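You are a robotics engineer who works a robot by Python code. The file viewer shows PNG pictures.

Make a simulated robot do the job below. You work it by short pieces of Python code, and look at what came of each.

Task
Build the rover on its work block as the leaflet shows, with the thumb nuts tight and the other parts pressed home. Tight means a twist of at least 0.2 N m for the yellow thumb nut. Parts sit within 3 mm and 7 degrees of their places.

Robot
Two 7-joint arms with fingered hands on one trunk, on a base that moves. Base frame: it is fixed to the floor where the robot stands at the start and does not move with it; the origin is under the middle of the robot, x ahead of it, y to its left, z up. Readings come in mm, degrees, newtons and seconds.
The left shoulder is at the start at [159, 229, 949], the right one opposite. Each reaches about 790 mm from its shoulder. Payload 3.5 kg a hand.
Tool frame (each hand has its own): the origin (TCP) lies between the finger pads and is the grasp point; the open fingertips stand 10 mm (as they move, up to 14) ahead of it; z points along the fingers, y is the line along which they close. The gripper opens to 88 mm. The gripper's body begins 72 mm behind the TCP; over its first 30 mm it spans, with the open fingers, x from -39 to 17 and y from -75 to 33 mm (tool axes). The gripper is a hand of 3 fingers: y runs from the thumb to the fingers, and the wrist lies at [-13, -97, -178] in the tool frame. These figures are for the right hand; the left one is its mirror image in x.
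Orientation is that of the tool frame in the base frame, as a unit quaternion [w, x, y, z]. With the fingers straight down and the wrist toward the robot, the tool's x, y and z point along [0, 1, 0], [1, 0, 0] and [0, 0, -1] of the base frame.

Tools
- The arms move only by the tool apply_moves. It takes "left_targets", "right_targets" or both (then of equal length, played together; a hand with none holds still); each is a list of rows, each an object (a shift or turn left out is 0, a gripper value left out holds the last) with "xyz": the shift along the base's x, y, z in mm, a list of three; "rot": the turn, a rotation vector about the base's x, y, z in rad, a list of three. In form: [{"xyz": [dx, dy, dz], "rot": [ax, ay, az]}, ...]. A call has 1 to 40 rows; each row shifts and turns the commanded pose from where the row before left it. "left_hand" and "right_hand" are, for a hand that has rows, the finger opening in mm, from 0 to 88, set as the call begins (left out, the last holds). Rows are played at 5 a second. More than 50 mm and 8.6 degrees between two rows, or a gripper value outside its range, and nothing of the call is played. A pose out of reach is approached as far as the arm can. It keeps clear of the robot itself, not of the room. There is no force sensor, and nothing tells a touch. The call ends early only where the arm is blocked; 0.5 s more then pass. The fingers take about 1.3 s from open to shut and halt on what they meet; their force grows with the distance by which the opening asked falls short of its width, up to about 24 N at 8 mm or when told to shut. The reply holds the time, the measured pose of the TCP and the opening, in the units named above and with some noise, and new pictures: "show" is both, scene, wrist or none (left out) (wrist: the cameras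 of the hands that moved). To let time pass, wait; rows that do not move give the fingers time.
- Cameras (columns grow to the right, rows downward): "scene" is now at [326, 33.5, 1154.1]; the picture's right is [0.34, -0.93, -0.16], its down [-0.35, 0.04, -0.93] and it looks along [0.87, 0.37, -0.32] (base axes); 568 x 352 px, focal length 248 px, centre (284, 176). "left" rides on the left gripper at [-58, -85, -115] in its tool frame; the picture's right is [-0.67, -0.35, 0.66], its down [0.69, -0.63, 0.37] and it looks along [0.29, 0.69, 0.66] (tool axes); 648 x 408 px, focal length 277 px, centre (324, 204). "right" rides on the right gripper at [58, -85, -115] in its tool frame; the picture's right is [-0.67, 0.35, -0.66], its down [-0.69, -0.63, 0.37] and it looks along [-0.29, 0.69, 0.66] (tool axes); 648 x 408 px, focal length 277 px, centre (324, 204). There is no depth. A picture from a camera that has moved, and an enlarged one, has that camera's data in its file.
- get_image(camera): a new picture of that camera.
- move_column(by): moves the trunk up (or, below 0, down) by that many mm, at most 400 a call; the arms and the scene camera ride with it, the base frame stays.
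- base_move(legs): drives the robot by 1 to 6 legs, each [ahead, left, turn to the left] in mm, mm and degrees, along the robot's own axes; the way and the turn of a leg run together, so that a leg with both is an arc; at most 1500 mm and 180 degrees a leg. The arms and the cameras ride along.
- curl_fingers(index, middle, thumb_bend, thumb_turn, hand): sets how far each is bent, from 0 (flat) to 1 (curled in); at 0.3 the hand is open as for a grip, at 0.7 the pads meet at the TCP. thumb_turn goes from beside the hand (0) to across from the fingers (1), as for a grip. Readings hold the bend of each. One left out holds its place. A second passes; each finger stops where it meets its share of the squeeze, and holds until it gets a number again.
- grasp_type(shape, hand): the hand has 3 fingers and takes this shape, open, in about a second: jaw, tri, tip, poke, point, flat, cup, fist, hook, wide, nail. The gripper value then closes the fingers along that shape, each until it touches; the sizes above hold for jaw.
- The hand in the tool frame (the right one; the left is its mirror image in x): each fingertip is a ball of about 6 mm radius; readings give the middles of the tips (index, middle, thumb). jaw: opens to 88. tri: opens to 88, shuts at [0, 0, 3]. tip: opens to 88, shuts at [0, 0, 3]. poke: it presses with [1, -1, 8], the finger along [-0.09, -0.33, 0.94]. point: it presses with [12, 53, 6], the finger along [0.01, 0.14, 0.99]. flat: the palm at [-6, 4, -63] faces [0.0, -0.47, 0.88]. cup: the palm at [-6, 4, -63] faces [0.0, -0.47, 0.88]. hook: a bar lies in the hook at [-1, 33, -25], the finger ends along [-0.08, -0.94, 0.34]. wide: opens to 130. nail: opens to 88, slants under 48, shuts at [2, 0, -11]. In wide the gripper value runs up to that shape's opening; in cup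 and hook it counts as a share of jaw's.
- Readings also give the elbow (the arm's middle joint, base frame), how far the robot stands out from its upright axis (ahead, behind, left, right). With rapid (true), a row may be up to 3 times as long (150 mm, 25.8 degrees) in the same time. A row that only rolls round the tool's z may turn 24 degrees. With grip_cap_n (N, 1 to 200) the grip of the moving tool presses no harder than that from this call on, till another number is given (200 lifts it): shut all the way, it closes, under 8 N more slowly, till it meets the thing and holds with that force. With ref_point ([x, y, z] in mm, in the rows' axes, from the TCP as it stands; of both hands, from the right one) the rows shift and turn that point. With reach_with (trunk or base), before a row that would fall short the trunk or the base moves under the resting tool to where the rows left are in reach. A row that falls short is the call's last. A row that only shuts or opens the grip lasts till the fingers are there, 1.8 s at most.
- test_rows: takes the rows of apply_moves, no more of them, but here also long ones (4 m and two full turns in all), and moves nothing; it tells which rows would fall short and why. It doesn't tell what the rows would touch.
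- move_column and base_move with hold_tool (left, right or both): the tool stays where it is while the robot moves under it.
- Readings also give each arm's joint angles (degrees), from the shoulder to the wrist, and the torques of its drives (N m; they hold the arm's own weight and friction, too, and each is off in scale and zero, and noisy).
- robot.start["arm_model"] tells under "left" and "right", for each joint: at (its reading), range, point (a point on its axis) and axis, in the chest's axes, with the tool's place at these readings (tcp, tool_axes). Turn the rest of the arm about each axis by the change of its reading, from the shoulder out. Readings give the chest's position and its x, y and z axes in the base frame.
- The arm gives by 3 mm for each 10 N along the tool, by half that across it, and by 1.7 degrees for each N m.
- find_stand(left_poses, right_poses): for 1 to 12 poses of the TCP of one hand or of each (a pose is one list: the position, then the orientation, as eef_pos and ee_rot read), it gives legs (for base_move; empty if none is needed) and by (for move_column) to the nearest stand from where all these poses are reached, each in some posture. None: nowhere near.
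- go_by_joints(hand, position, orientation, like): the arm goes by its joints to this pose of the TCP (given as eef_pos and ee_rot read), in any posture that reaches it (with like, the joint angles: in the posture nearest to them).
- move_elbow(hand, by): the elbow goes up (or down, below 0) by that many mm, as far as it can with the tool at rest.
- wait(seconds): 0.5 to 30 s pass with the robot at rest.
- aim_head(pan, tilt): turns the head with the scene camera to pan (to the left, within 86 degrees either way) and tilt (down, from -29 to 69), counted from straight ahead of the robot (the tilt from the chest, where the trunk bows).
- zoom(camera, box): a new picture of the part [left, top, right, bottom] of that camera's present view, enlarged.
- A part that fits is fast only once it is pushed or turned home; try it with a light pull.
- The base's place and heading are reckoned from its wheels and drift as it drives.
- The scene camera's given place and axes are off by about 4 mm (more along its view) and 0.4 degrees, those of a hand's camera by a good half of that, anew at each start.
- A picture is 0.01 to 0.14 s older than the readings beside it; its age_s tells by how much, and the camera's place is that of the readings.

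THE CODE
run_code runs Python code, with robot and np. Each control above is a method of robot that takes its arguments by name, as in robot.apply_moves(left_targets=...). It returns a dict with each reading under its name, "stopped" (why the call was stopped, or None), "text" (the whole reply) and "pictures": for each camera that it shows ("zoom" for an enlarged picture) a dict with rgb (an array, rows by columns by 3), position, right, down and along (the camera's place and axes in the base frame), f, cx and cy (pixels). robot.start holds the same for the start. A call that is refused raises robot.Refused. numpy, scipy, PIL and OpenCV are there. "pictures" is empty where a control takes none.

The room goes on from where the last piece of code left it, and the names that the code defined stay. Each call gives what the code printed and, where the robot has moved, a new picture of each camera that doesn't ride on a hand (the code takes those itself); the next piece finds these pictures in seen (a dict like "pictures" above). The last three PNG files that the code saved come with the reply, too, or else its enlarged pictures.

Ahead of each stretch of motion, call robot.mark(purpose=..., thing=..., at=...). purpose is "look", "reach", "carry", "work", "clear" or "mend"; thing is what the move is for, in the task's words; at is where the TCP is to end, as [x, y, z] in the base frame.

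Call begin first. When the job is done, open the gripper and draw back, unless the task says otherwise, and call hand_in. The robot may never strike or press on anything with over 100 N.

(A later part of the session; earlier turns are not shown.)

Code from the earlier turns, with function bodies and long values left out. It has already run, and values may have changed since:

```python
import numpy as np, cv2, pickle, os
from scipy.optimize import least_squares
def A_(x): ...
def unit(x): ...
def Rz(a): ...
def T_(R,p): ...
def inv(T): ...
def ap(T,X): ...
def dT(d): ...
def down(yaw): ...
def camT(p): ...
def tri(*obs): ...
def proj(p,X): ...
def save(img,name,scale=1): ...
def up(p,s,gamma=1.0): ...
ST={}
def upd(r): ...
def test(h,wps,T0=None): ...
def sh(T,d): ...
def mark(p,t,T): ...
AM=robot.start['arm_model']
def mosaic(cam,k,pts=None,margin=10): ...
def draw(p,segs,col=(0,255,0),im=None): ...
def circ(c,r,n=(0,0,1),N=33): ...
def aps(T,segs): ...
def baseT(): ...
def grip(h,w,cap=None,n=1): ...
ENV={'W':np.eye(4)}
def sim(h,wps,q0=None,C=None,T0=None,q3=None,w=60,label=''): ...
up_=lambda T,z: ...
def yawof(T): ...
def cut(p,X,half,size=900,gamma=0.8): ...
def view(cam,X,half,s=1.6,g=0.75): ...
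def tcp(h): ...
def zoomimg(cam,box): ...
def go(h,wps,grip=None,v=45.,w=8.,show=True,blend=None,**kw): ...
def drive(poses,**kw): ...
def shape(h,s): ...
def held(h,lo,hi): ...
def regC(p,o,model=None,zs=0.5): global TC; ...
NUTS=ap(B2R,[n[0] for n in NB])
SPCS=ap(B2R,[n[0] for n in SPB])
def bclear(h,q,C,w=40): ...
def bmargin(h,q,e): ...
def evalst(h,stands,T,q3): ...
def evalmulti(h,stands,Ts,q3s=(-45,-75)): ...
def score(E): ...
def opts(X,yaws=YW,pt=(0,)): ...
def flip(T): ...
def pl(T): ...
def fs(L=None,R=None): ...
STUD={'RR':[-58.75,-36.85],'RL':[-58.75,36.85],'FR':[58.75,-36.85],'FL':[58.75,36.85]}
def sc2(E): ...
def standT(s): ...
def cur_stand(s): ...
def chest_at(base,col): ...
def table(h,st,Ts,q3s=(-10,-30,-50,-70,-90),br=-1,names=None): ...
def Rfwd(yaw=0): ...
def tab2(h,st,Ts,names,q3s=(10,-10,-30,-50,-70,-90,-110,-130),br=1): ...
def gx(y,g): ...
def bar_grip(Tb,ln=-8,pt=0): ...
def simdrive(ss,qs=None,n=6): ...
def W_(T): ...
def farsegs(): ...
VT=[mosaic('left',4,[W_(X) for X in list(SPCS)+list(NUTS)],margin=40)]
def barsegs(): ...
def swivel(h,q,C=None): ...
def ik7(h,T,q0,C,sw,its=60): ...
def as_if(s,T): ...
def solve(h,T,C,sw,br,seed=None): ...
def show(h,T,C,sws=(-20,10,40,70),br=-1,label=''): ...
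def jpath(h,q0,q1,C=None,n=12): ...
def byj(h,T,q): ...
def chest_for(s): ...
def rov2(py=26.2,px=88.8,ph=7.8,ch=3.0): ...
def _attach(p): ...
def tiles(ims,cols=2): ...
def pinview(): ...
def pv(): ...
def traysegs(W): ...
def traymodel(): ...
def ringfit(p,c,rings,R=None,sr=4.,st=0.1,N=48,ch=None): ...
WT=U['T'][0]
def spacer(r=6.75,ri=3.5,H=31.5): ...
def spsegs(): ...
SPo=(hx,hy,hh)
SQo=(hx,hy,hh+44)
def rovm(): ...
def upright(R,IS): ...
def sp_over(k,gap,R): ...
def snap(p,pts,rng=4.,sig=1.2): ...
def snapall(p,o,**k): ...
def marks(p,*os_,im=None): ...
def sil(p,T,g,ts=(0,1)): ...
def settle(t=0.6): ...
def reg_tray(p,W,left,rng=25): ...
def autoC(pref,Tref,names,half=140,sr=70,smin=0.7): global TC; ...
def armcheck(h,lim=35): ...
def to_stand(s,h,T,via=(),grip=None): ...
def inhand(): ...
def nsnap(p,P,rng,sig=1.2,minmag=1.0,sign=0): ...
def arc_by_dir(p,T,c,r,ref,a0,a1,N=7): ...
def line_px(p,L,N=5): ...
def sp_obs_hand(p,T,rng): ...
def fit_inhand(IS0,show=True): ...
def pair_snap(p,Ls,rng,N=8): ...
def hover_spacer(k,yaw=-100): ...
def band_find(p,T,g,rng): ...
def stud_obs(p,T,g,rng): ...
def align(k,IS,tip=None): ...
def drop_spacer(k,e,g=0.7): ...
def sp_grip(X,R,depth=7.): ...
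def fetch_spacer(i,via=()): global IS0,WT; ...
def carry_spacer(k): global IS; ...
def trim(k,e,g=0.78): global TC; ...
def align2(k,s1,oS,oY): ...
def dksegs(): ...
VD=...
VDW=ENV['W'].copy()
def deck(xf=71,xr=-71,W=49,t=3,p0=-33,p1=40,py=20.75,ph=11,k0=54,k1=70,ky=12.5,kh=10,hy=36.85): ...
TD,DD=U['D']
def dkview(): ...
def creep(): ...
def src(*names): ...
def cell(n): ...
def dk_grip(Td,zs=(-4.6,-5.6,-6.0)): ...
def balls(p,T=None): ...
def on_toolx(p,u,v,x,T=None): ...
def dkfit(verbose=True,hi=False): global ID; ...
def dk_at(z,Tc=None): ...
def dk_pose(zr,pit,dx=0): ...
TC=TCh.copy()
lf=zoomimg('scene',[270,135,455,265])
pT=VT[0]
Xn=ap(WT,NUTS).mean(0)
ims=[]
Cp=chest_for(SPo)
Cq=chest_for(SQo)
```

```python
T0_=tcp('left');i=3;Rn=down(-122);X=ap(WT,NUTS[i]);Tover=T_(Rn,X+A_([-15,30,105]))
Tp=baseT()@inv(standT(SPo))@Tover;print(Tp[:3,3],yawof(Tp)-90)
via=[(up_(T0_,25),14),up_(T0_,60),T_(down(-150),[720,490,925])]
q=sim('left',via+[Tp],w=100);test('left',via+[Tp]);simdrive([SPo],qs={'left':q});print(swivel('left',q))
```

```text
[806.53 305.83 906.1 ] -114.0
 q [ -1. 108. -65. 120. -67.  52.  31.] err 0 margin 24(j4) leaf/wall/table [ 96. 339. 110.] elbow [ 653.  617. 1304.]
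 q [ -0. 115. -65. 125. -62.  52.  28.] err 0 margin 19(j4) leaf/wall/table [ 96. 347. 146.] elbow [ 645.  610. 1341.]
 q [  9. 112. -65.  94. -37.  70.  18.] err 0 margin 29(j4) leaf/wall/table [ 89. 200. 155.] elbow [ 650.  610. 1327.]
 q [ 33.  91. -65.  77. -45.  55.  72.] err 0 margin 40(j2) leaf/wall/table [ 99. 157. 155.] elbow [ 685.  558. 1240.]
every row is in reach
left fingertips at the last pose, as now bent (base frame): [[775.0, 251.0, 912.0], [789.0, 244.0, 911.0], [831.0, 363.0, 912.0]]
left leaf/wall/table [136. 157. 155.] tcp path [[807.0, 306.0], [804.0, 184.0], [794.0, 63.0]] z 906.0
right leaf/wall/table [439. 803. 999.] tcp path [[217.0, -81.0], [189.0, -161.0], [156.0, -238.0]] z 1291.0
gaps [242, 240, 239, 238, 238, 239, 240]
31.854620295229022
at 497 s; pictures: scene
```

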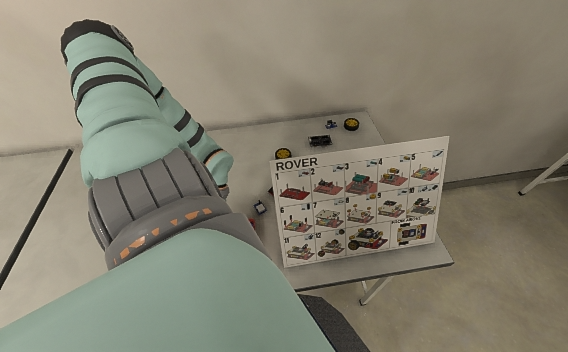

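```python
go('left',via[:2],v=30,show=False);mark('reach','yellow thumb nut',X)
shape('left','jaw')
to_stand(SPo,'left',Tover,via[2:],grip=38);settle();armcheck('left')
pn=up(mosaic('left',3,[ap(WT,x) for x in list(SPCS)+list(NUTS)],margin=40),0.8,0.7)
save(draw(pn,[circ(ap(WT,x),13.5) for x in NUTS]),'a.png')
```

```text
jaw [[-2.9, 45.6, 2.8], [8.8, 50.8, 3.0], [0.2, -50.9, 0.8]]
left at [806.2 305.8 905.6] e [-1.  -0.2 -1.4] [ 0.1  0.4 -0.1] w 37.8 q [ 29.  90. -60.  77. -48.  56.  74.] elb [ 684.  561. 1238.] t 502.6
left leaf/wall/table [136. 160. 155.] tcp path [[802.0, 306.0], [800.0, 185.0], [790.0, 63.0]] z 906.0
right leaf/wall/table [440. 803. 999.] tcp path [[217.0, -80.0], [189.0, -160.0], [156.0, -238.0]] z 1292.0
gaps [242, 240, 239, 238, 238, 239, 240]
t 504.6 base [172.4, 232.8, -68.3] chest [170.0, 243.1, 1247.9] trunk [-323.0, 131.0] stopped None []
took 2.0 stands out [488.0, 263.0, 652.0, 537.0]
 sw 30 clear [137. 170. 156.]
at 505 s; pictures: scene, a.png
```

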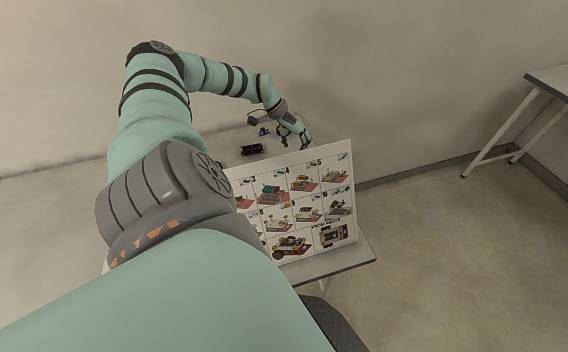

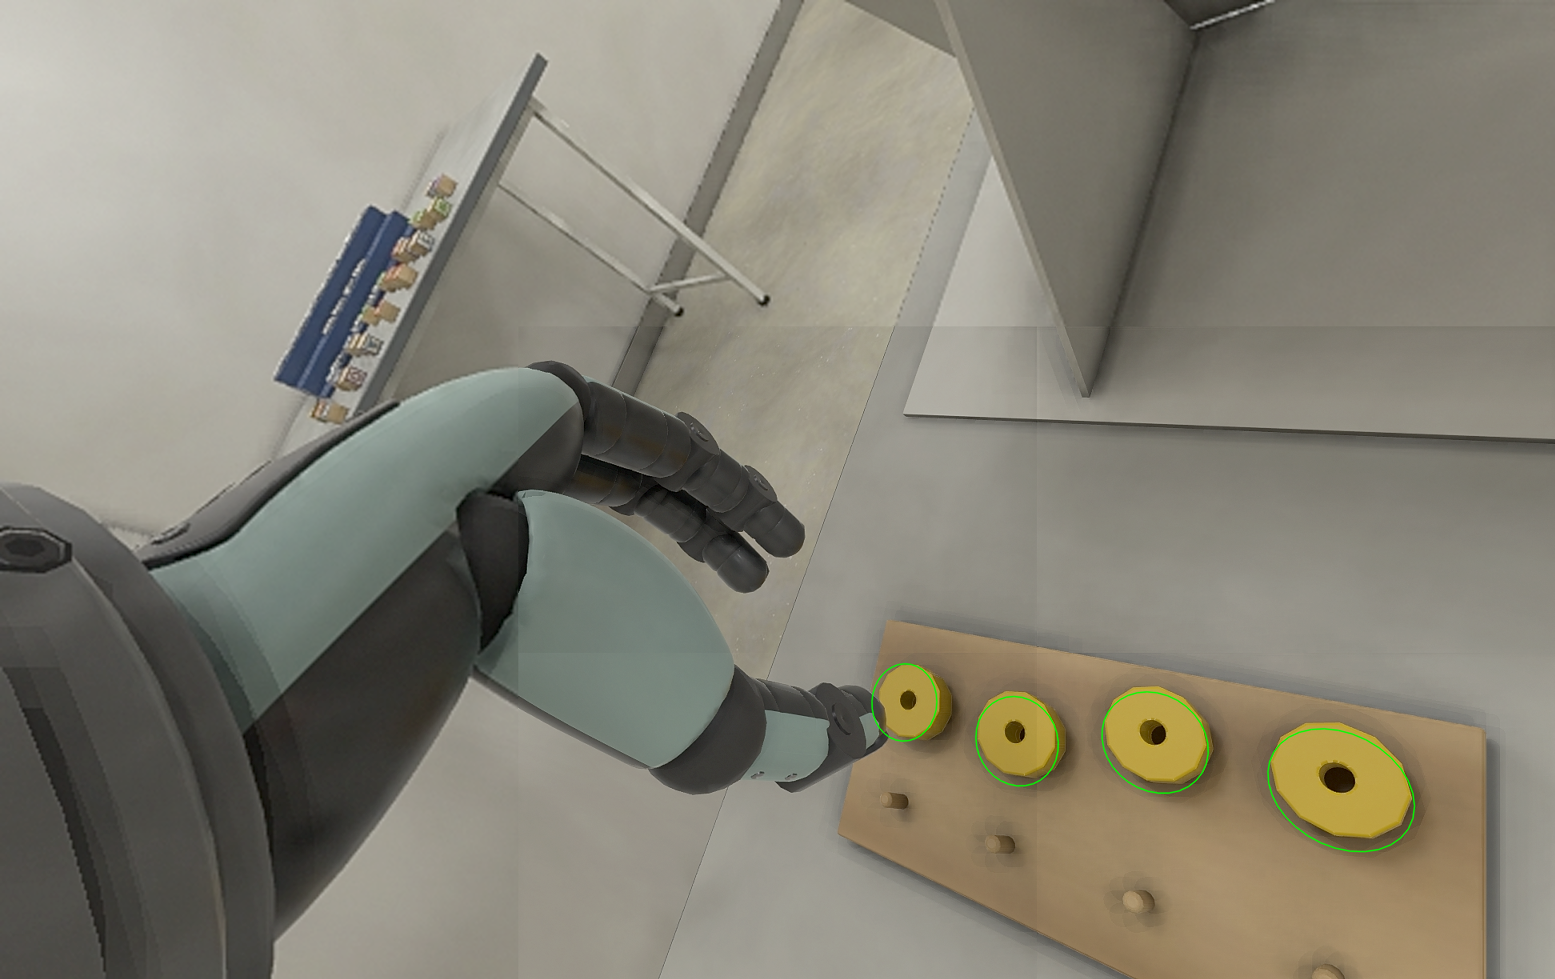

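```python
def nut_ring(p,X,sr=5):
    return ringfit(p,X,[(3.2,0,1)],sr=sr)
NW=[]
for j in range(4):
    X=ap(WT,NUTS[j]);X[2]=799.;X,s=nut_ring(pn,X,6);NW.append(X);print(j,X.round(1),round(s,1))
def nut_grip(X,R,depth=3.4): return T_(R,A_(X)-A_([0,0,depth])-R@A_([1.0,0.0,2.7]))
Tg=nut_grip(NW[3],Rn)
go('left',[up_(Tg,50),(up_(Tg,20),14)],v=30,blend=0);armcheck('left',45);settle();print(ST['left_fingertips'])
pn2=up(mosaic('left',3,NW,margin=40),0.8,0.7)
for j in (3,2):
    X2,s=nut_ring(pn2,NW[j],5);print(j,(X2-NW[j]).round(1),round(s,1),tri((pn,*proj(pn,NW[j])),(pn2,*proj(pn2,X2))))
n3=view('left',NW[3]-A_([0,0,4]),32,g=0.7);save(draw(n3,[circ(NW[3],13.2),circ(NW[3],3.2),circ(NW[3]-A_([0,0,11]),13.2)]),'a.png');save(pn2,'b.png')
```

```text
0 [777.9 149.4 799. ] 7.2
1 [784.7 109.8 799. ] 6.9
2 [801.3  73.2 799. ] 6.4
3 [807.6  33.  799. ] 6.1
left at [806.7  33.5 818.3] e [ 0.2  1.3 -0.2] [ 0.1  0.1 -0. ] w 37.8 q [ 33.  71. -62.  53. -52.  60.  65.] elb [ 701.  281. 1159.] t 506.8
 sw 24 clear [ 72. 157.  69.]
[[-5.4, 25.5, 3.5], [9.6, 25.2, 3.2], [-0.1, -25.8, 2.0]]
3 [-0.5 -2.1  0. ] 5.5 (array([806.57,  39.61, 809.8 ]), [0.01, 0.01])
2 [-0.5 -2.1  0. ] 6.3 (array([800.5 ,  80.58, 817.09]), [0.47, 0.47])
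at 507 s; pictures: scene, a.png, b.png
```

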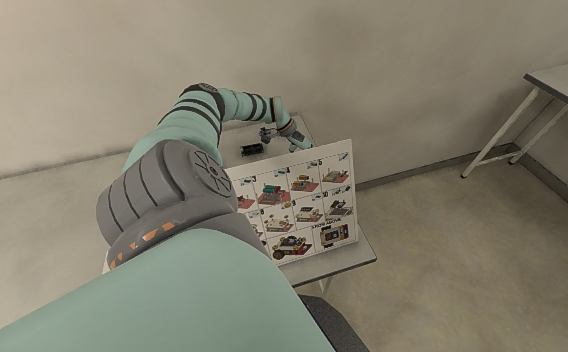

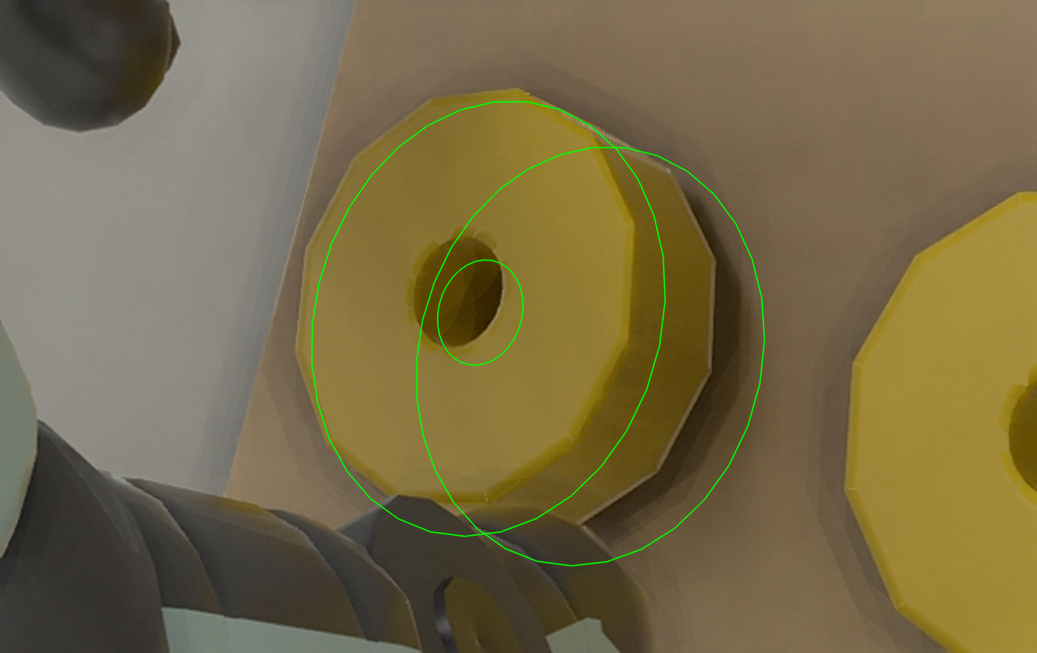

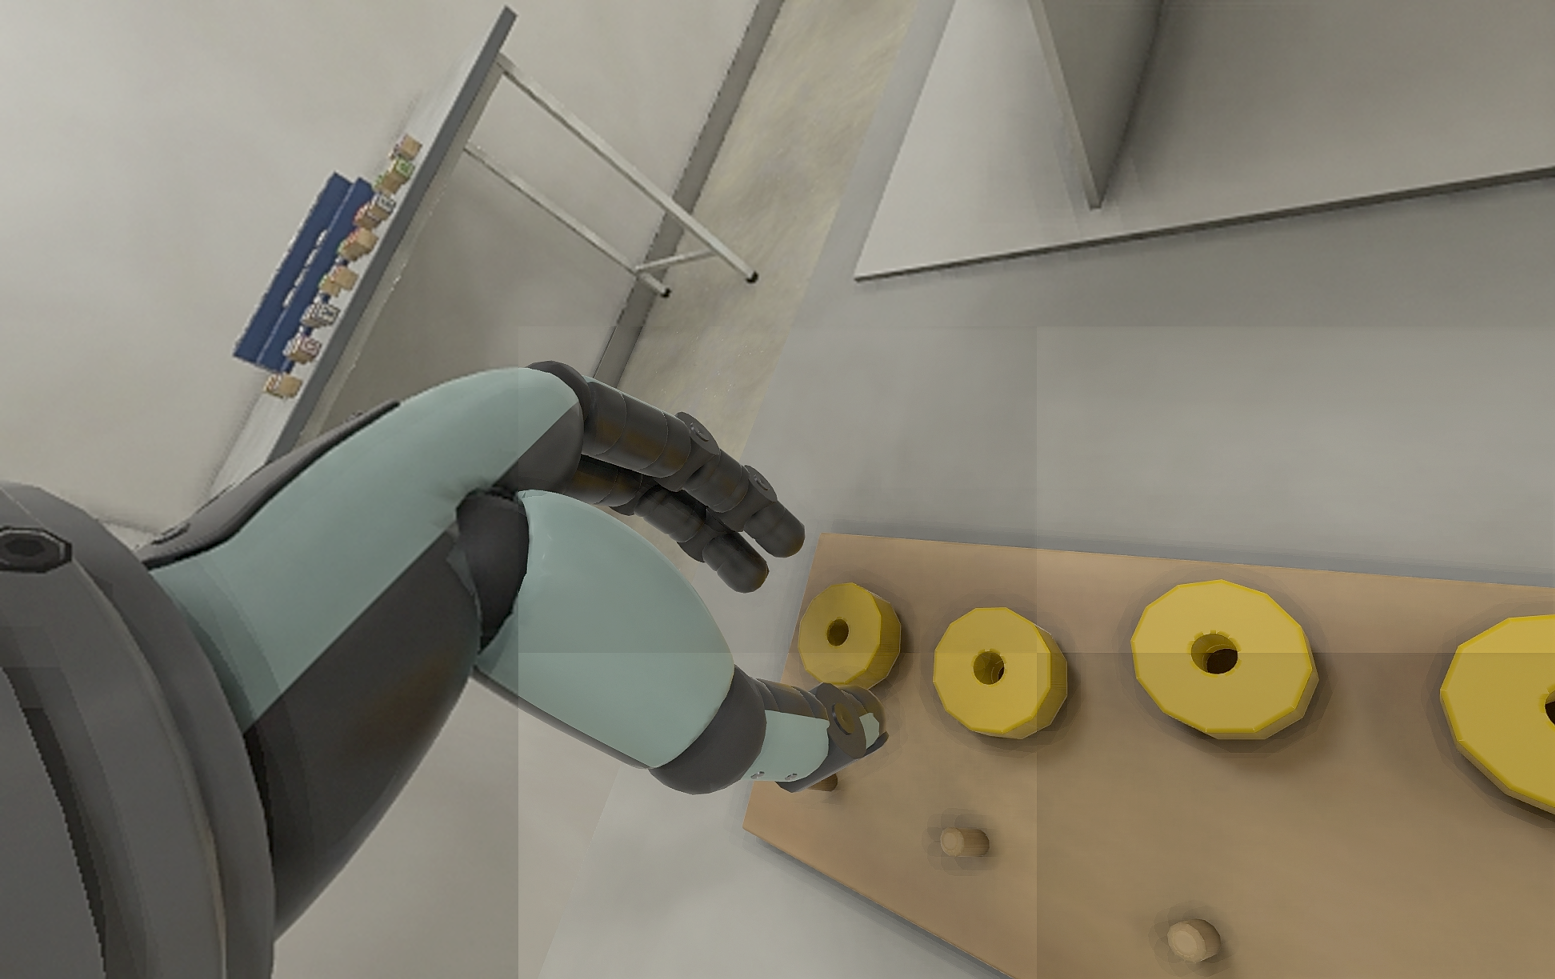

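```python
code18='''
DN=dict(R=13.2,H=9.1,ri=3.2)
def nut_edges(T,cam,R,H,ri,n=3):
    """sample points (part frame) and tangents on the nut's visible edges; origin at the top face"""
    o=ap(inv(T),cam);P=[];Tn=[];K=[]
    for k in range(12):
        a,b=[A_([R*np.cos(t),R*np.sin(t),0]) for t in np.radians([30*k,30*k+30])];m=unit(a+b);vis=m@(o-(a+b)/2)>0.15*np.linalg.norm(o)
        for f in np.linspace(0.25,0.75,n):
            P.append(a+(b-a)*f);Tn.append(unit(b-a));K.append('top' if not vis and m@(o-(a+b)/2)<0 else 'in')
            if vis: P.append(a+(b-a)*f-A_([0,0,H]));Tn.append(unit(b-a));K.append('bot')
    for t in np.radians(np.arange(0,360,20)): P.append([ri*np.cos(t),ri*np.sin(t),0]);Tn.append([-np.sin(t),np.cos(t),0]);K.append('hole')
    return A_(P),A_(Tn),np.array(K)
def yellow(p):
    im=p['rgb'].astype('float32');return np.clip(((im[...,1]-im[...,2])/(im[...,1]+8)-0.33)/0.2,0,1)
def edge_find(g,uv,n,rng,sign):
    s=np.arange(-rng-1,rng+1.01,0.25);t=np.c_[-n[:,1],n[:,0]];v=0
    for j in (-2,0,2):
        X=(uv[:,None]-0.5+s[None,:,None]*n[:,None]+j*t[:,None]).astype('float32');v=v+cv2.remap(g,X[...,0],X[...,1],cv2.INTER_LINEAR,borderMode=cv2.BORDER_REPLICATE)/3
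    d=(v[:,8:]-v[:,:-8])*sign*(1-0.3*(s[4:-4]/rng)**2);k=d.argmax(1);return s[4:-4][k],d.max(1)
def nut_fit(ps,T0,dof='xyw',prior=(5,5,2,4,4,30),free=(),rngs=(2.5,1.0,0.45),verbose=True,spin=True,mask=None):
    """fit the nut's outline (yellow against the rest) and its hole; ranges in mm"""
    ps=ps if isinstance(ps,list) else [ps];idx=['xyzuvw'.index(c) for c in dof];Y=[cv2.GaussianBlur(yellow(p),(0,0),1.0) for p in ps];G=[cv2.GaussianBlur(p['rgb'][...,0].astype('float32'),(0,0),1.2)/60 for p in ps];best=None
    def un(x,Tb):
        d=np.zeros(6);d[idx]=x[:len(idx)];return Tb@dT(d),dict(DN,**{k:DN[k]+x[len(idx)+i] for i,k in enumerate(free)})
    for a0 in ((0,10,20) if spin else (0,)):
        Tb=T0@T_(Rz(a0),[0,0,0]);x=np.zeros(len(idx)+len(free))
        for rng in rngs:
            T,D=un(x,Tb);obs=[]
            for p,y,g in zip(ps,Y,G):
                cam=camT(p)[:3,3];P,Tn,K=nut_edges(T,cam,**D);uv=proj(p,ap(T,P));t=proj(p,ap(T,P+0.1*Tn))-uv;t/=np.linalg.norm(t,axis=1)[:,None];n=np.c_[t[:,1],-t[:,0]]
                c=proj(p,ap(T,np.c_[0*P[:,:2],P[:,2]]));n*=np.sign(((uv-c)*n).sum(1))[:,None];sc=p['f']/ap(inv(camT(p)),T[:3,3])[2]
                s1,m1=edge_find(y,uv,n,rng*sc,-1);s2,m2=edge_find(g,uv,n,rng*sc,1);s=np.where(K=='hole',s2,s1);ok=np.where(K=='hole',m2>0.12,m1>0.2)&(K!='in')
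                if mask: ok&=mask(p,uv,P,K)
                obs.append((p,cam,T.copy(),ok,uv+s[:,None]*n,n,sc,P,K))
            def res(x):
                T,D2=un(x,Tb);r=[]
                for p,cam,Tv,ok,uv,n,sc,P,K in obs:
                    Q=P*np.where((K=='hole')[:,None],[D2['ri']/D['ri']]*2+[1],[D2['R']/D['R']]*2+[D2['H']/D['H']]);r.append((((proj(p,ap(T,Q))-uv)*n).sum(1)/sc)[ok]/0.08)
                return np.r_[np.concatenate(r),x[:len(idx)]/A_(prior)[idx],x[len(idx):]/2]
            s=least_squares(res,x,loss='cauchy',f_scale=max(1.5,rng*3));x=s.x
        e=np.abs(s.fun[:-len(x)])*0.08;score=np.exp(-(e/0.12)**2).sum()
        if best is None or score>best[0]: best=(score,*un(x,Tb),len(e),obs)
    score,T,D,n,obs=best
    if verbose: print('nut',T[:3,3].round(2),'tilt',np.degrees(T[:2,2]).round(1),'yaw %.1f'%(yawof(T)%30),{k:round(float(D[k]),2) for k in free},'fit %d/%d'%(score,n))
    NF.update(score=score,D=D,obs=obs);return T
NF={}
def nutsegs(D=None):
    D=D or DN;t=np.radians(np.arange(0,361,30));P=np.c_[D['R']*np.cos(t),D['R']*np.sin(t),0*t];return [P,P-A_([0,0,D['H']]),circ([0,0,0],D['ri'])]
def nut_im(p,T,k=0):
    o=NF['obs'][k];return marks(p,{'a':o[4][o[3]]},im=draw(p,aps(T,nutsegs(NF['D']))))
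'''
open('lib18.py','w').write(code18);exec(code18)
for j in (3,2,1):
    X2,s=nut_ring(pn2,NW[j],5);c_=cut(pn2,X2,24,700,1.0) if j<3 else n3
    T=nut_fit(c_,T_(np.eye(3),X2),'xyw',free=('R','H','ri'))
    if j==3: im3=nut_im(c_,T);TN3=T
    if j==1: im1=nut_im(c_,T)
for j in (3,2,1,0):
    c_=cut(pn,NW[j],24,500,1.0);T=nut_fit(c_,T_(np.eye(3),NW[j]),'xyw',free=('R','H','ri'))
save(tiles([im3,im1],1),'a.png')
```

```text
nut [807.02  30.87 799.  ] tilt [0. 0.] yaw 7.0 {'R': 12.9, 'H': 8.73, 'ri': 3.37} fit 41/48
nut [800.72  70.99 799.  ] tilt [0. 0.] yaw 3.9 {'R': 13.02, 'H': 8.34, 'ri': 3.35} fit 41/48
nut [784.06 107.53 799.  ] tilt [0. 0.] yaw 9.9 {'R': 13.04, 'H': 8.07, 'ri': 3.37} fit 40/42
nut [807.57  33.01 799.  ] tilt [0. 0.] yaw 6.6 {'R': 13.09, 'H': 8.49, 'ri': 3.33} fit 33/44
nut [801.33  73.15 799.  ] tilt [0. 0.] yaw 4.7 {'R': 13.15, 'H': 8.09, 'ri': 3.33} fit 38/48
nut [784.68 109.75 799.  ] tilt [0. 0.] yaw 9.8 {'R': 13.18, 'H': 10.09, 'ri': 3.35} fit 42/48
nut [777.88 149.38 799.  ] tilt [0. 0.] yaw 9.8 {'R': 13.24, 'H': 9.1, 'ri': 3.36} fit 36/45
at 507 s; pictures: a.png
```

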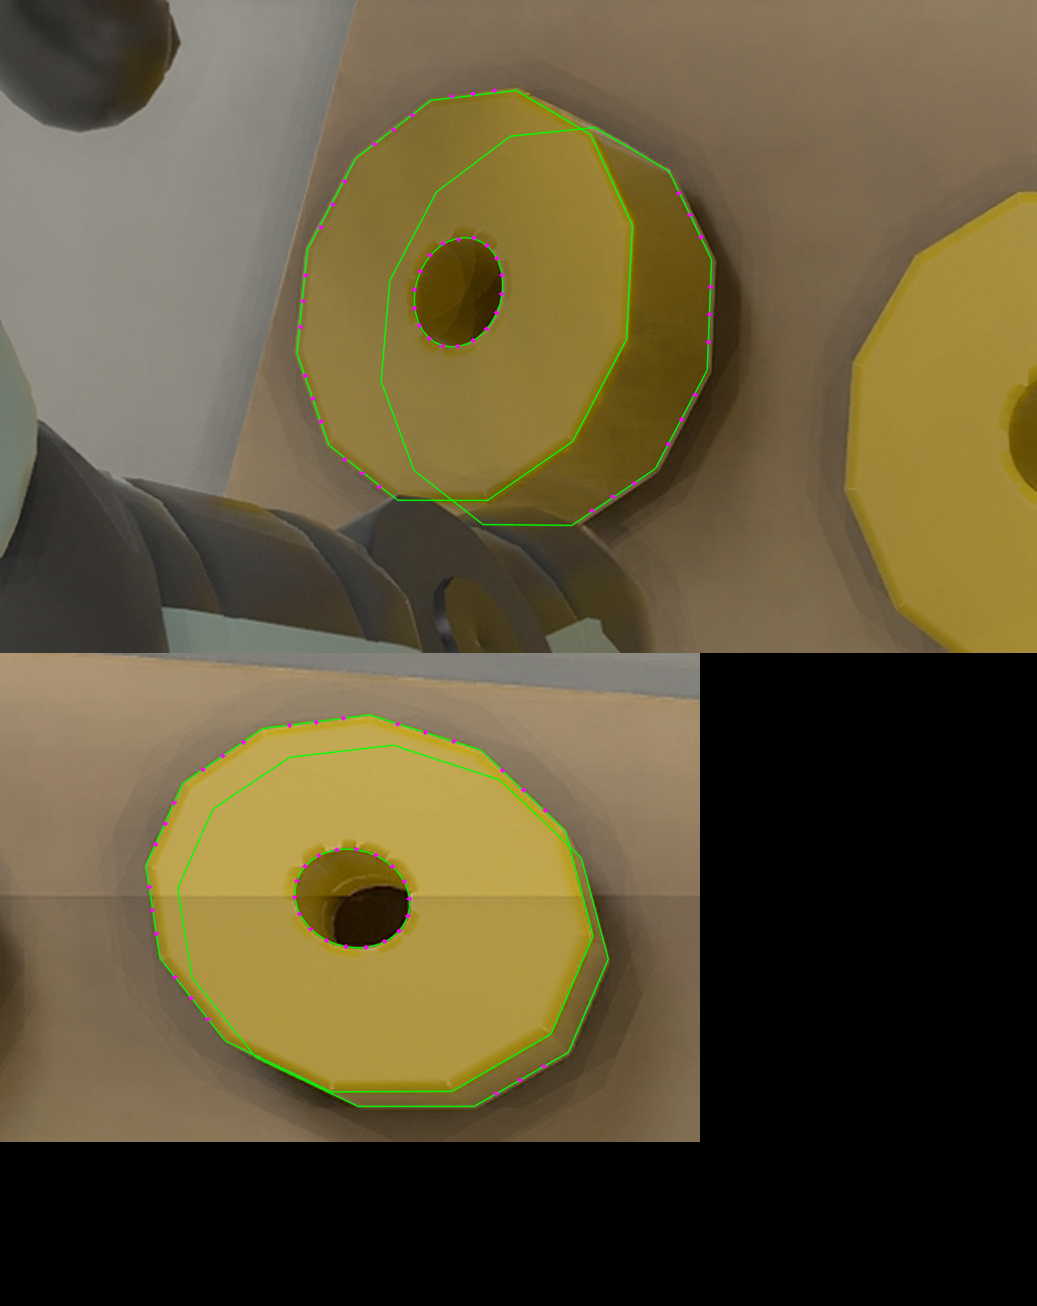

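```python
DN.update(R=13.05,H=8.8,ri=3.35)
Rn=down(-125);Tg=nut_grip(TN3[:3,3],Rn,3.0)
go('left',[(up_(Tg,10),8),(Tg,5)],show=False);settle()
def nview(X,half=30): return view('left',A_(X)-A_([0,0,3]),half,g=1.0)
p=nview(TN3[:3,3]);T=nut_fit(p,TN3,'xyw',spin=False);print('in tool',ap(inv(tcp('left')),T[:3,3]));im=nut_im(p,T)
t=ap(inv(tcp('left')),T[:3,3])
if abs(t[0]-1.2)>1.2 or abs(t[1])>1.5: go('left',[nut_grip(T[:3,3],Rn,3.0)],v=3,show=False)
grip('left',0,10);r=upd(robot.wait(seconds=0.5));print(ST['left_fingertips'],ST['left_gripper_width'])
p=nview(TN3[:3,3]);T2=nut_fit(p,T,'xyzuvw',prior=(3,3,1.5,4,4,10),spin=False);IN=inv(tcp('left'))@T2;print(IN[:3,3]);save(tiles([im,nut_im(p,T2)],1),'a.png')
```

```text
nut [807.53  31.67 799.  ] tilt [0. 0.] yaw 6.6 {} fit 34/50
in tool [ 0.96 -0.95 -0.3 ]
width 20.5 tips [[-4.8, 15.1, 3.0], [9.9, 14.8, 3.6], [-0.9, -15.7, 2.2]] pos [806.0, 32.5, 799.9] None
[[-4.8, 15.1, 3.0], [9.9, 14.8, 3.6], [0.3, -17.6, 2.0]] 20.9
nut [807.72  31.31 799.55] tilt [ 1.  -2.2] yaw 8.1 {} fit 30/40
[ 1.33 -0.76 -0.85]
at 510 s; pictures: scene, a.png
```

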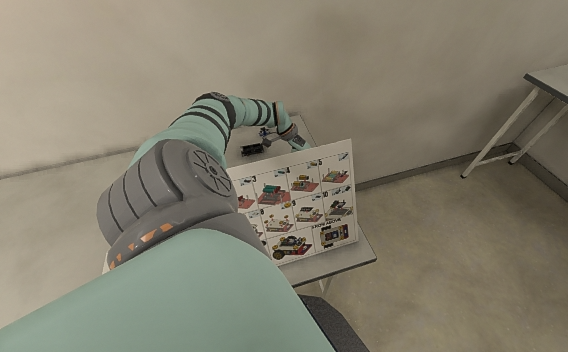

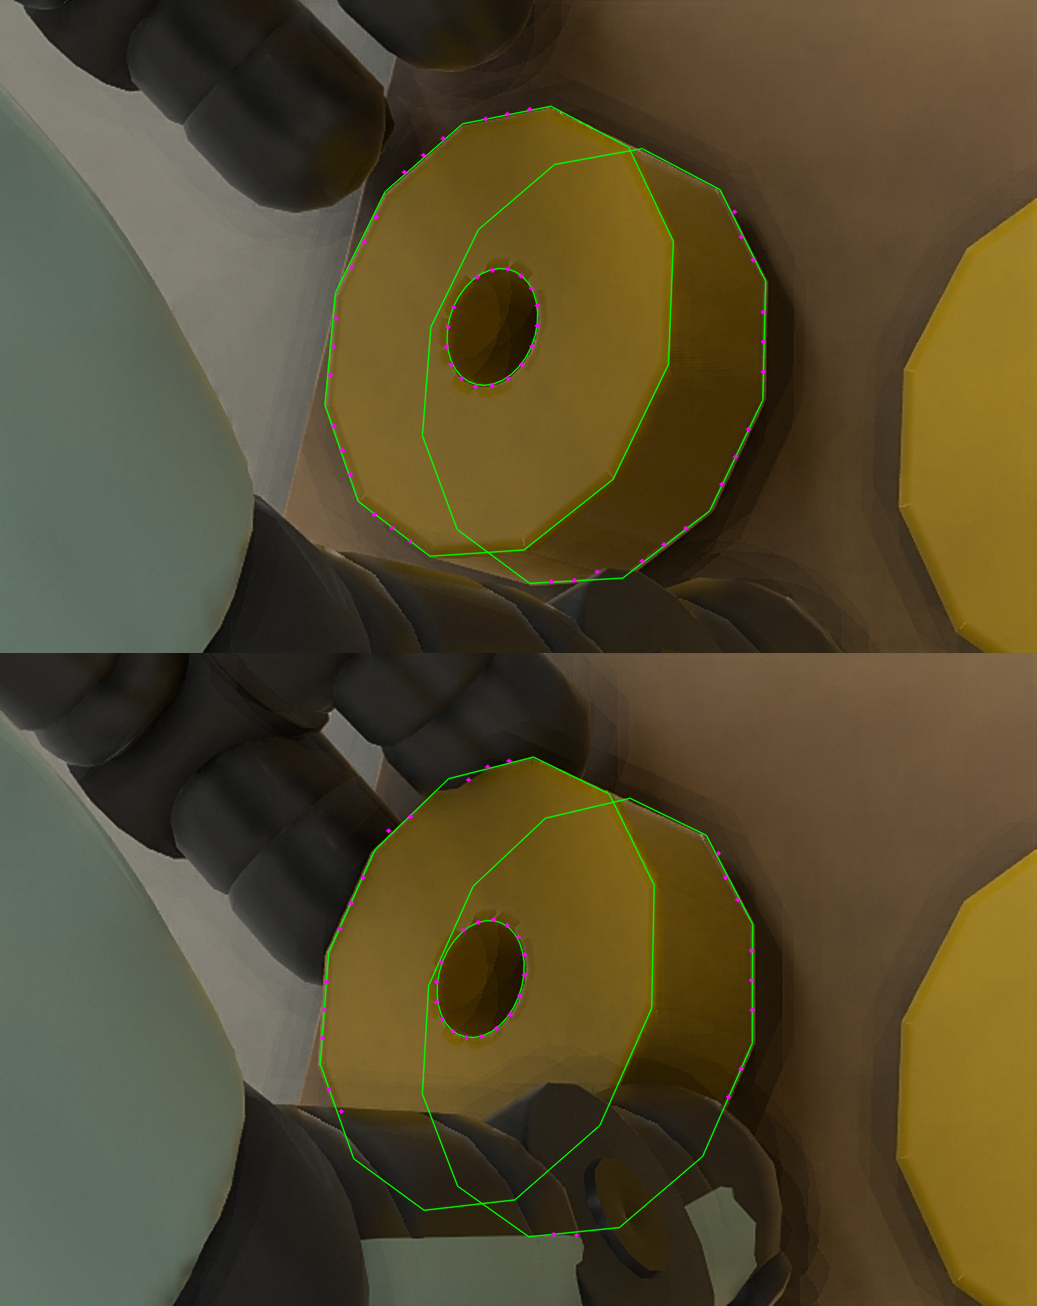

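```python
mark('carry','yellow thumb nut',ap(TC,STUD['RR']+[60]))
T0=tcp('left');Tl=T_(down(-128),T0[:3,3]+A_([-25,60,125]))
go('left',[(up_(T0,12),7),(up_(T0,50),25),Tl],v=35);held('left',18,27);armcheck('left',60)
simdrive([SQo]);drive([SQo]);held('left',18,27);settle()
p=nview(ap(tcp('left'),IN[:3,3]));T2=nut_fit(p,tcp('left')@IN,'xyzuvw',prior=(3,3,1.5,4,4,10),spin=False);IN=inv(tcp('left'))@T2;print(IN[:3,3]);save(nut_im(p,T2),'b.png')
print(ST['head pan, tilt'],tcp('left')[:3,3])
pq=view('scene',ap(TC,[0,0,25]),130);save(draw(pq,aps(TC@T_(np.eye(3),[0,0,34.4]),dksegs())),'a.png')
```

```text
left at [781.8  91.4 923.5] e [ 1.8 -0.1 -0.5] [-0.1 -0.1  0.1] w 18.7 q [ 26.  95. -59.  82. -46.  58.  66.] elb [ 703.  354. 1265.] t 511.8
 sw 33 clear [139. 172. 174.]
left leaf/wall/table [126. 166. 174.] tcp path [[781.0, 93.0], [789.0, 333.0], [707.0, 558.0]] z 926.0
right leaf/wall/table [264. 535. 542.] tcp path [[157.0, -236.0], [334.0, -206.0], [488.0, -112.0]] z 1293.0
gaps [240, 240, 240, 240, 240, 240, 240]
t 514.2 base [176.4, 234.4, -25.1] chest [162.8, 240.5, 1248.1] trunk [-323.0, 131.0] stopped None []
took 2.400000000000034 stands out [487.0, 261.0, 658.0, 536.0]
nut [716.58 548.82 923.04] tilt [ 0.5 -0.2] yaw 19.3 {} fit 32/38
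[ 2.18 -0.76  0.  ]
[55.0, 50.6] [714.48 547.86 923.04]
at 514 s; pictures: scene, b.png, a.png
```

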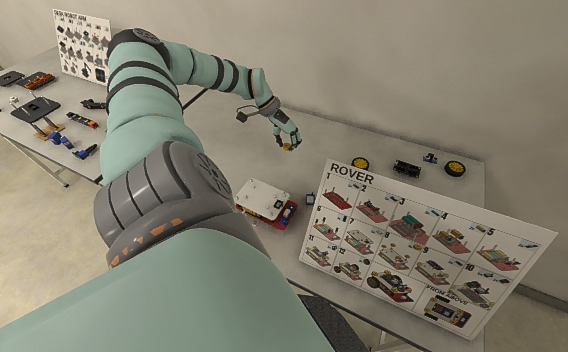

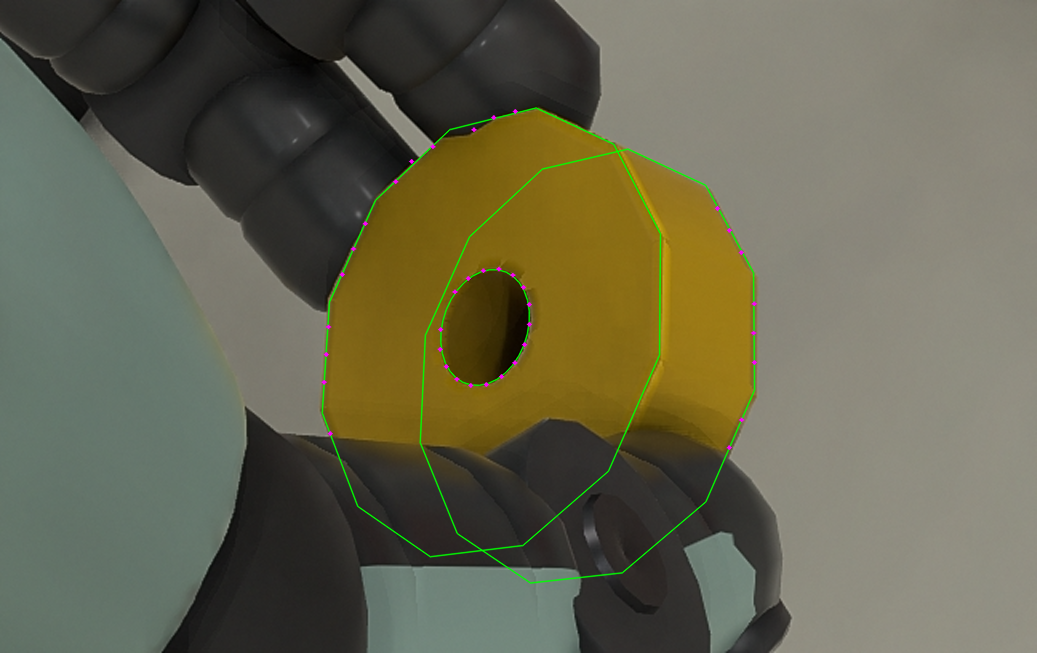

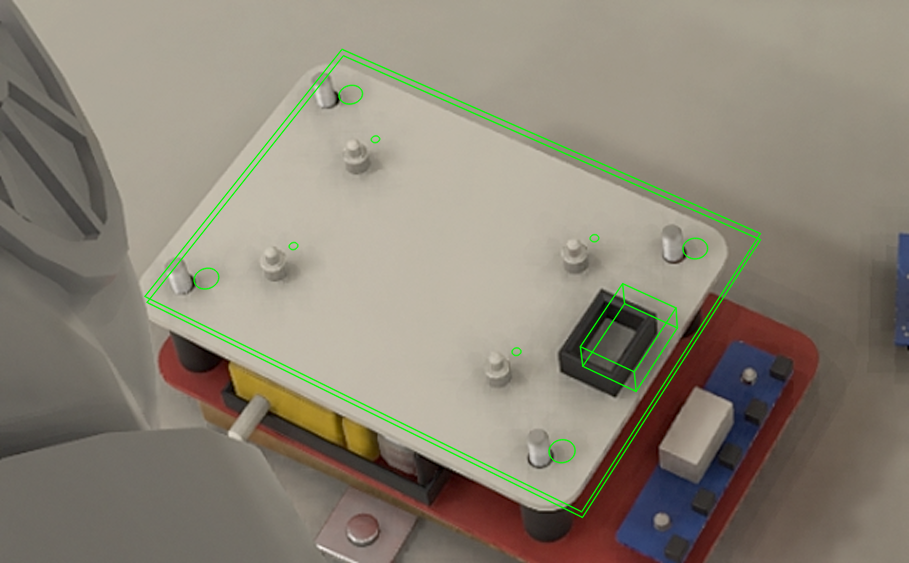

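```python
ZD=34.4
def rov3():
    M=rovm()
    for k,v in deck(**DD).items(): M['d'+k]=(A_(v)+A_([0,0,ZD])).tolist()
    return M
def dsegs(): return aps(T_(np.eye(3),[0,0,ZD]),dksegs())+[circ(STUD[k]+[46.2],2) for k in STUD]
oq={'dprL':(353,144),'dprR':(272,251),'dpfL':(573,244),'dpfR':(495,357),'srL':(322,78),'srR':(175,263),'sfL':(671,230),'sfR':(537,435),'dkrL':(601,288),'dkfL':(656,313),'dkfR':(613,372),'dkrR':(559,347),'pL':(749,374),'pR':(661,519)}
regC(pq,oq,rov3());REFQ=(pq,TC.copy());CN=['dprL','dprR','dpfL','dpfR','dkrL','dkfL','dkfR','dkrR','pL','pR']
HN=11.6
def nut_over(k,gap,R): return T_(R,ap(TC,STUD[k]+[46.2+gap])-R@ap(IN,[0,0,-HN]))
k='RL';Rq=down(-72);Th=nut_over(k,10,Rq);W=[up_(Th,22),(Th,9)]
t=test('left',W+[T_(down(-130),Th[:3,3]),T_(down(-195),Th[:3,3])]);sim('left',W+[T_(down(-130),Th[:3,3]),T_(down(-195),Th[:3,3])],w=30)
save(marks(pq,oq,im=draw(pq,aps(TC,dsegs()))),'a.png')
```

```text
C [560.28 549.69 809.64] [ -0.03   0.   -88.69] sd [0.77 0.81 0.48 0.1  0.1  0.15] 
 rms 0.58 [('s0.dkfR', 1.28), ('s0.dkrR', 1.28), ('s0.pL', 0.49)] cam dev [0.01]
every row is in reach
left fingertips at the last pose, as now bent (base frame): [[580.0, 617.0, 875.0], [576.0, 603.0, 875.0], [609.0, 604.0, 875.0]]
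 q [ -3. 111. -59. 101.   2.  39.  37.] err 0 margin 36(j2) leaf/wall/table [169. 331. 148.] elbow [ 435.  699. 1327.]
 q [ -2. 106. -59.  98.  -0.  37.  38.] err 0 margin 41(j2) leaf/wall/table [189. 415. 126.] elbow [ 435.  705. 1306.]
 q [ 15.  95. -59.  84. -63.  79.  21.] err 0 margin 43(j2) leaf/wall/table [185. 334. 126.] elbow [ 461.  697. 1255.]
 q [  25.   89.  -59.   93. -113.  106.  -17.] err 0 margin 51(j5) leaf/wall/table [152. 311. 126.] elbow [ 485.  681. 1230.]
at 514 s; pictures: scene, a.png
```

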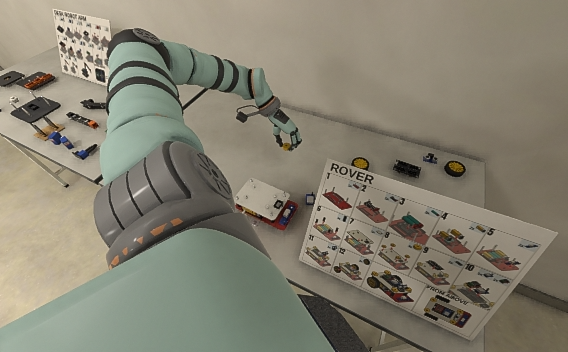

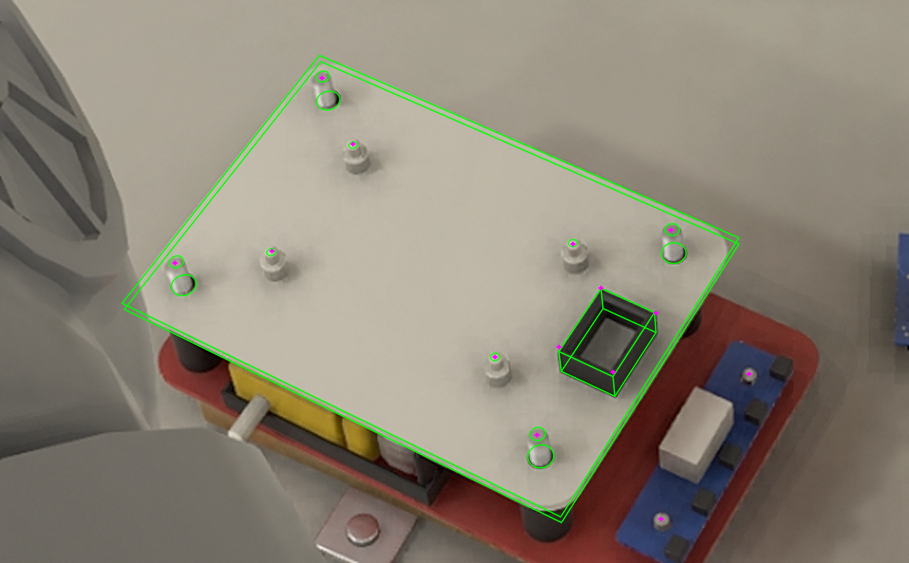

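```python
mark('carry','yellow thumb nut',nut_over(k,-3,Rq))
go('left',W,v=30,blend=0);held('left',18,27);armcheck('left');settle()
Xs=ap(TC,STUD[k]+[50]);h1=view('left',Xs,36,g=0.9);s1=cut(view('scene',Xs,50,g=0.9),Xs,30,900,1.0)
def both(Tn,Tc,pp):
    return [draw(p,aps(Tn,nutsegs()),im=draw(p,aps(Tc,dsegs())+sil(p,Tc,('cyl',STUD[k]+[ZD],STUD[k]+[45],3.)),col=(255,0,0))) for p in pp]
save(tiles(both(tcp('left')@IN,TC,[h1,s1]),1),'a.png')
```

```text
left at [594.1 607.8 877.4] e [-0.4  1.2  0.6] [ 0.1  0.  -0.4] w 19.6 q [  0. 107. -62.  99.   2.  38.  35.] elb [ 439.  702. 1308.] t 517.1
 sw 63 clear [176. 420. 127.]
at 517 s; pictures: scene, a.png
```

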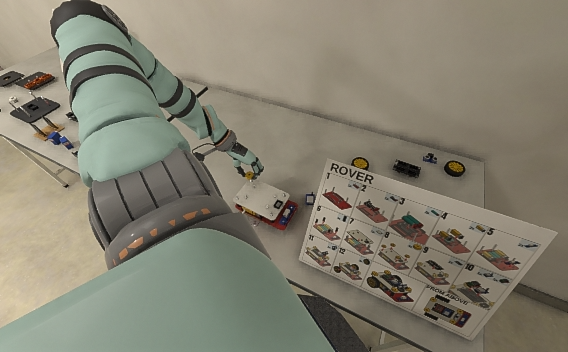

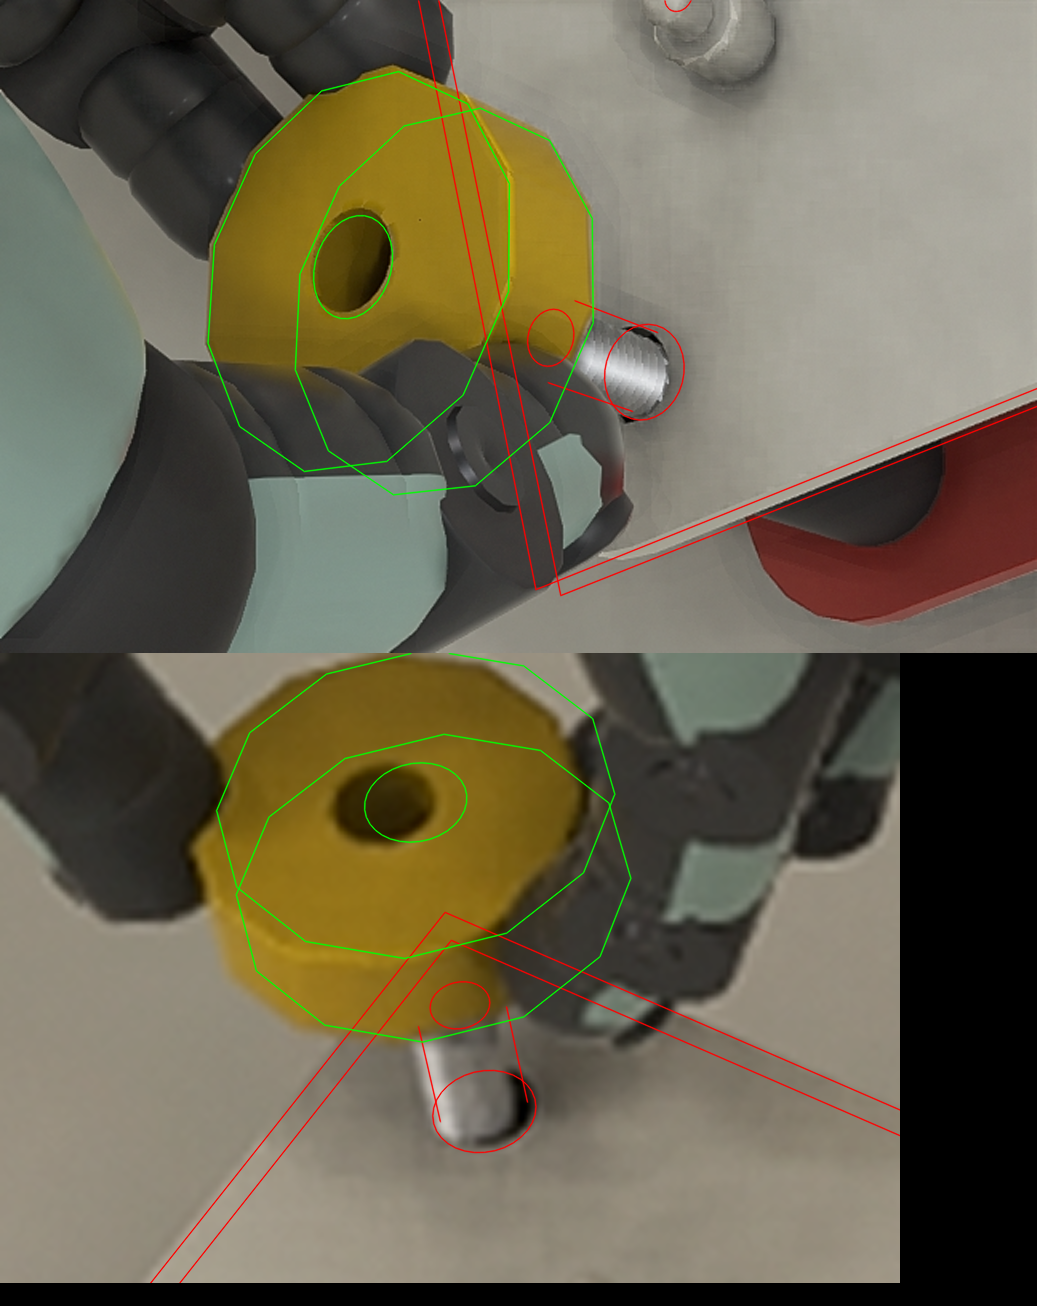

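```python
code19='''
def side_off(p,Xn,Xs):
    """(unit vector across the view, offset of Xs from Xn along it)"""
    d=(A_(Xn)+A_(Xs))/2-camT(p)[:3,3];n=unit([-d[1],d[0]]);return n,n@(A_(Xs)-A_(Xn))[:2]
def stud_from(p,k,pts,Tc=None):
    """shift the stud across the view to fit outline points"""
    Tc=TC if Tc is None else Tc;X=ap(Tc,STUD[k]+[40]);n,_=side_off(p,X,X);n=np.r_[n,0]
    def r(s):
        Ls=[proj(p,L) for L in sil(p,sh(Tc,n*s[0]),('cyl',STUD[k]+[ZD],STUD[k]+[45],2.95))];e=[]
        for q in pts:
            d=[np.cross(np.r_[unit(L[1]-L[0]),0],np.r_[A_(q)-L[0],0])[2] for L in Ls];e.append(min(d,key=abs))
        return e
    s=least_squares(r,[0.],loss='soft_l1');return X+n*s.x[0],np.round(s.fun,1)
def nut_err(k,h1,s1,ph,ps):
    global IN
    Tn=nut_fit(h1,tcp('left')@IN,'xyzuvw',prior=(2,2,1.,3,3,10),spin=False);IN=inv(tcp('left'))@Tn
    c,sc=ringfit(s1,Tn[:3,3],[(3.3,0,1)],sr=5);Ts=sh(Tn,c-Tn[:3,3]);A=[];b=[];ims=[]
    for p,T,pts in ((h1,Tn,ph),(s1,Ts,ps)):
        Xs,e=stud_from(p,k,pts);n,o=side_off(p,ap(T,[0,0,-HN]),Xs);A.append(n);b.append(o);print(p['cam'],'across',n.round(2),'offset %.2f'%o,'res',e)
        Tc=sh(TC,Xs-ap(TC,STUD[k]+[40]));ims.append(marks(p,{'a':pts},im=draw(p,aps(T,nutsegs()),im=draw(p,sil(p,Tc,('cyl',STUD[k]+[ZD],STUD[k]+[45],2.95)),col=(255,0,0)))))
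    d=np.linalg.solve(A,b);print('move by',d.round(2),'gap %.1f'%(ap(Tn,[0,0,-HN])[2]-TC[2,3]-46.2));save(tiles([ims[0][30:520,150:800],ims[1][0:540,130:780]]),'a.png');return np.r_[d,0]
'''
open('lib19.py','w').write(code19);exec(code19)
d=nut_err(k,h1,s1,snap(h1,[(603,319),(615,323)],rng=3),snap(s1,[(416,400),(425,430),(434,462),(506,400),(516,440)],rng=4,sig=2))
```

```text
nut [596.08 608.67 877.3 ] tilt [ 0.4 -1. ] yaw 5.3 {} fit 30/41
left across [0.58 0.81] offset 0.80 res [-0.4  0.4]
scene across [-0.71  0.71] offset -1.58 res [-0.1  0.3  2.  -0.1 -3.2]
move by [ 1.88 -0.36] gap 9.9
at 517 s; pictures: a.png
```

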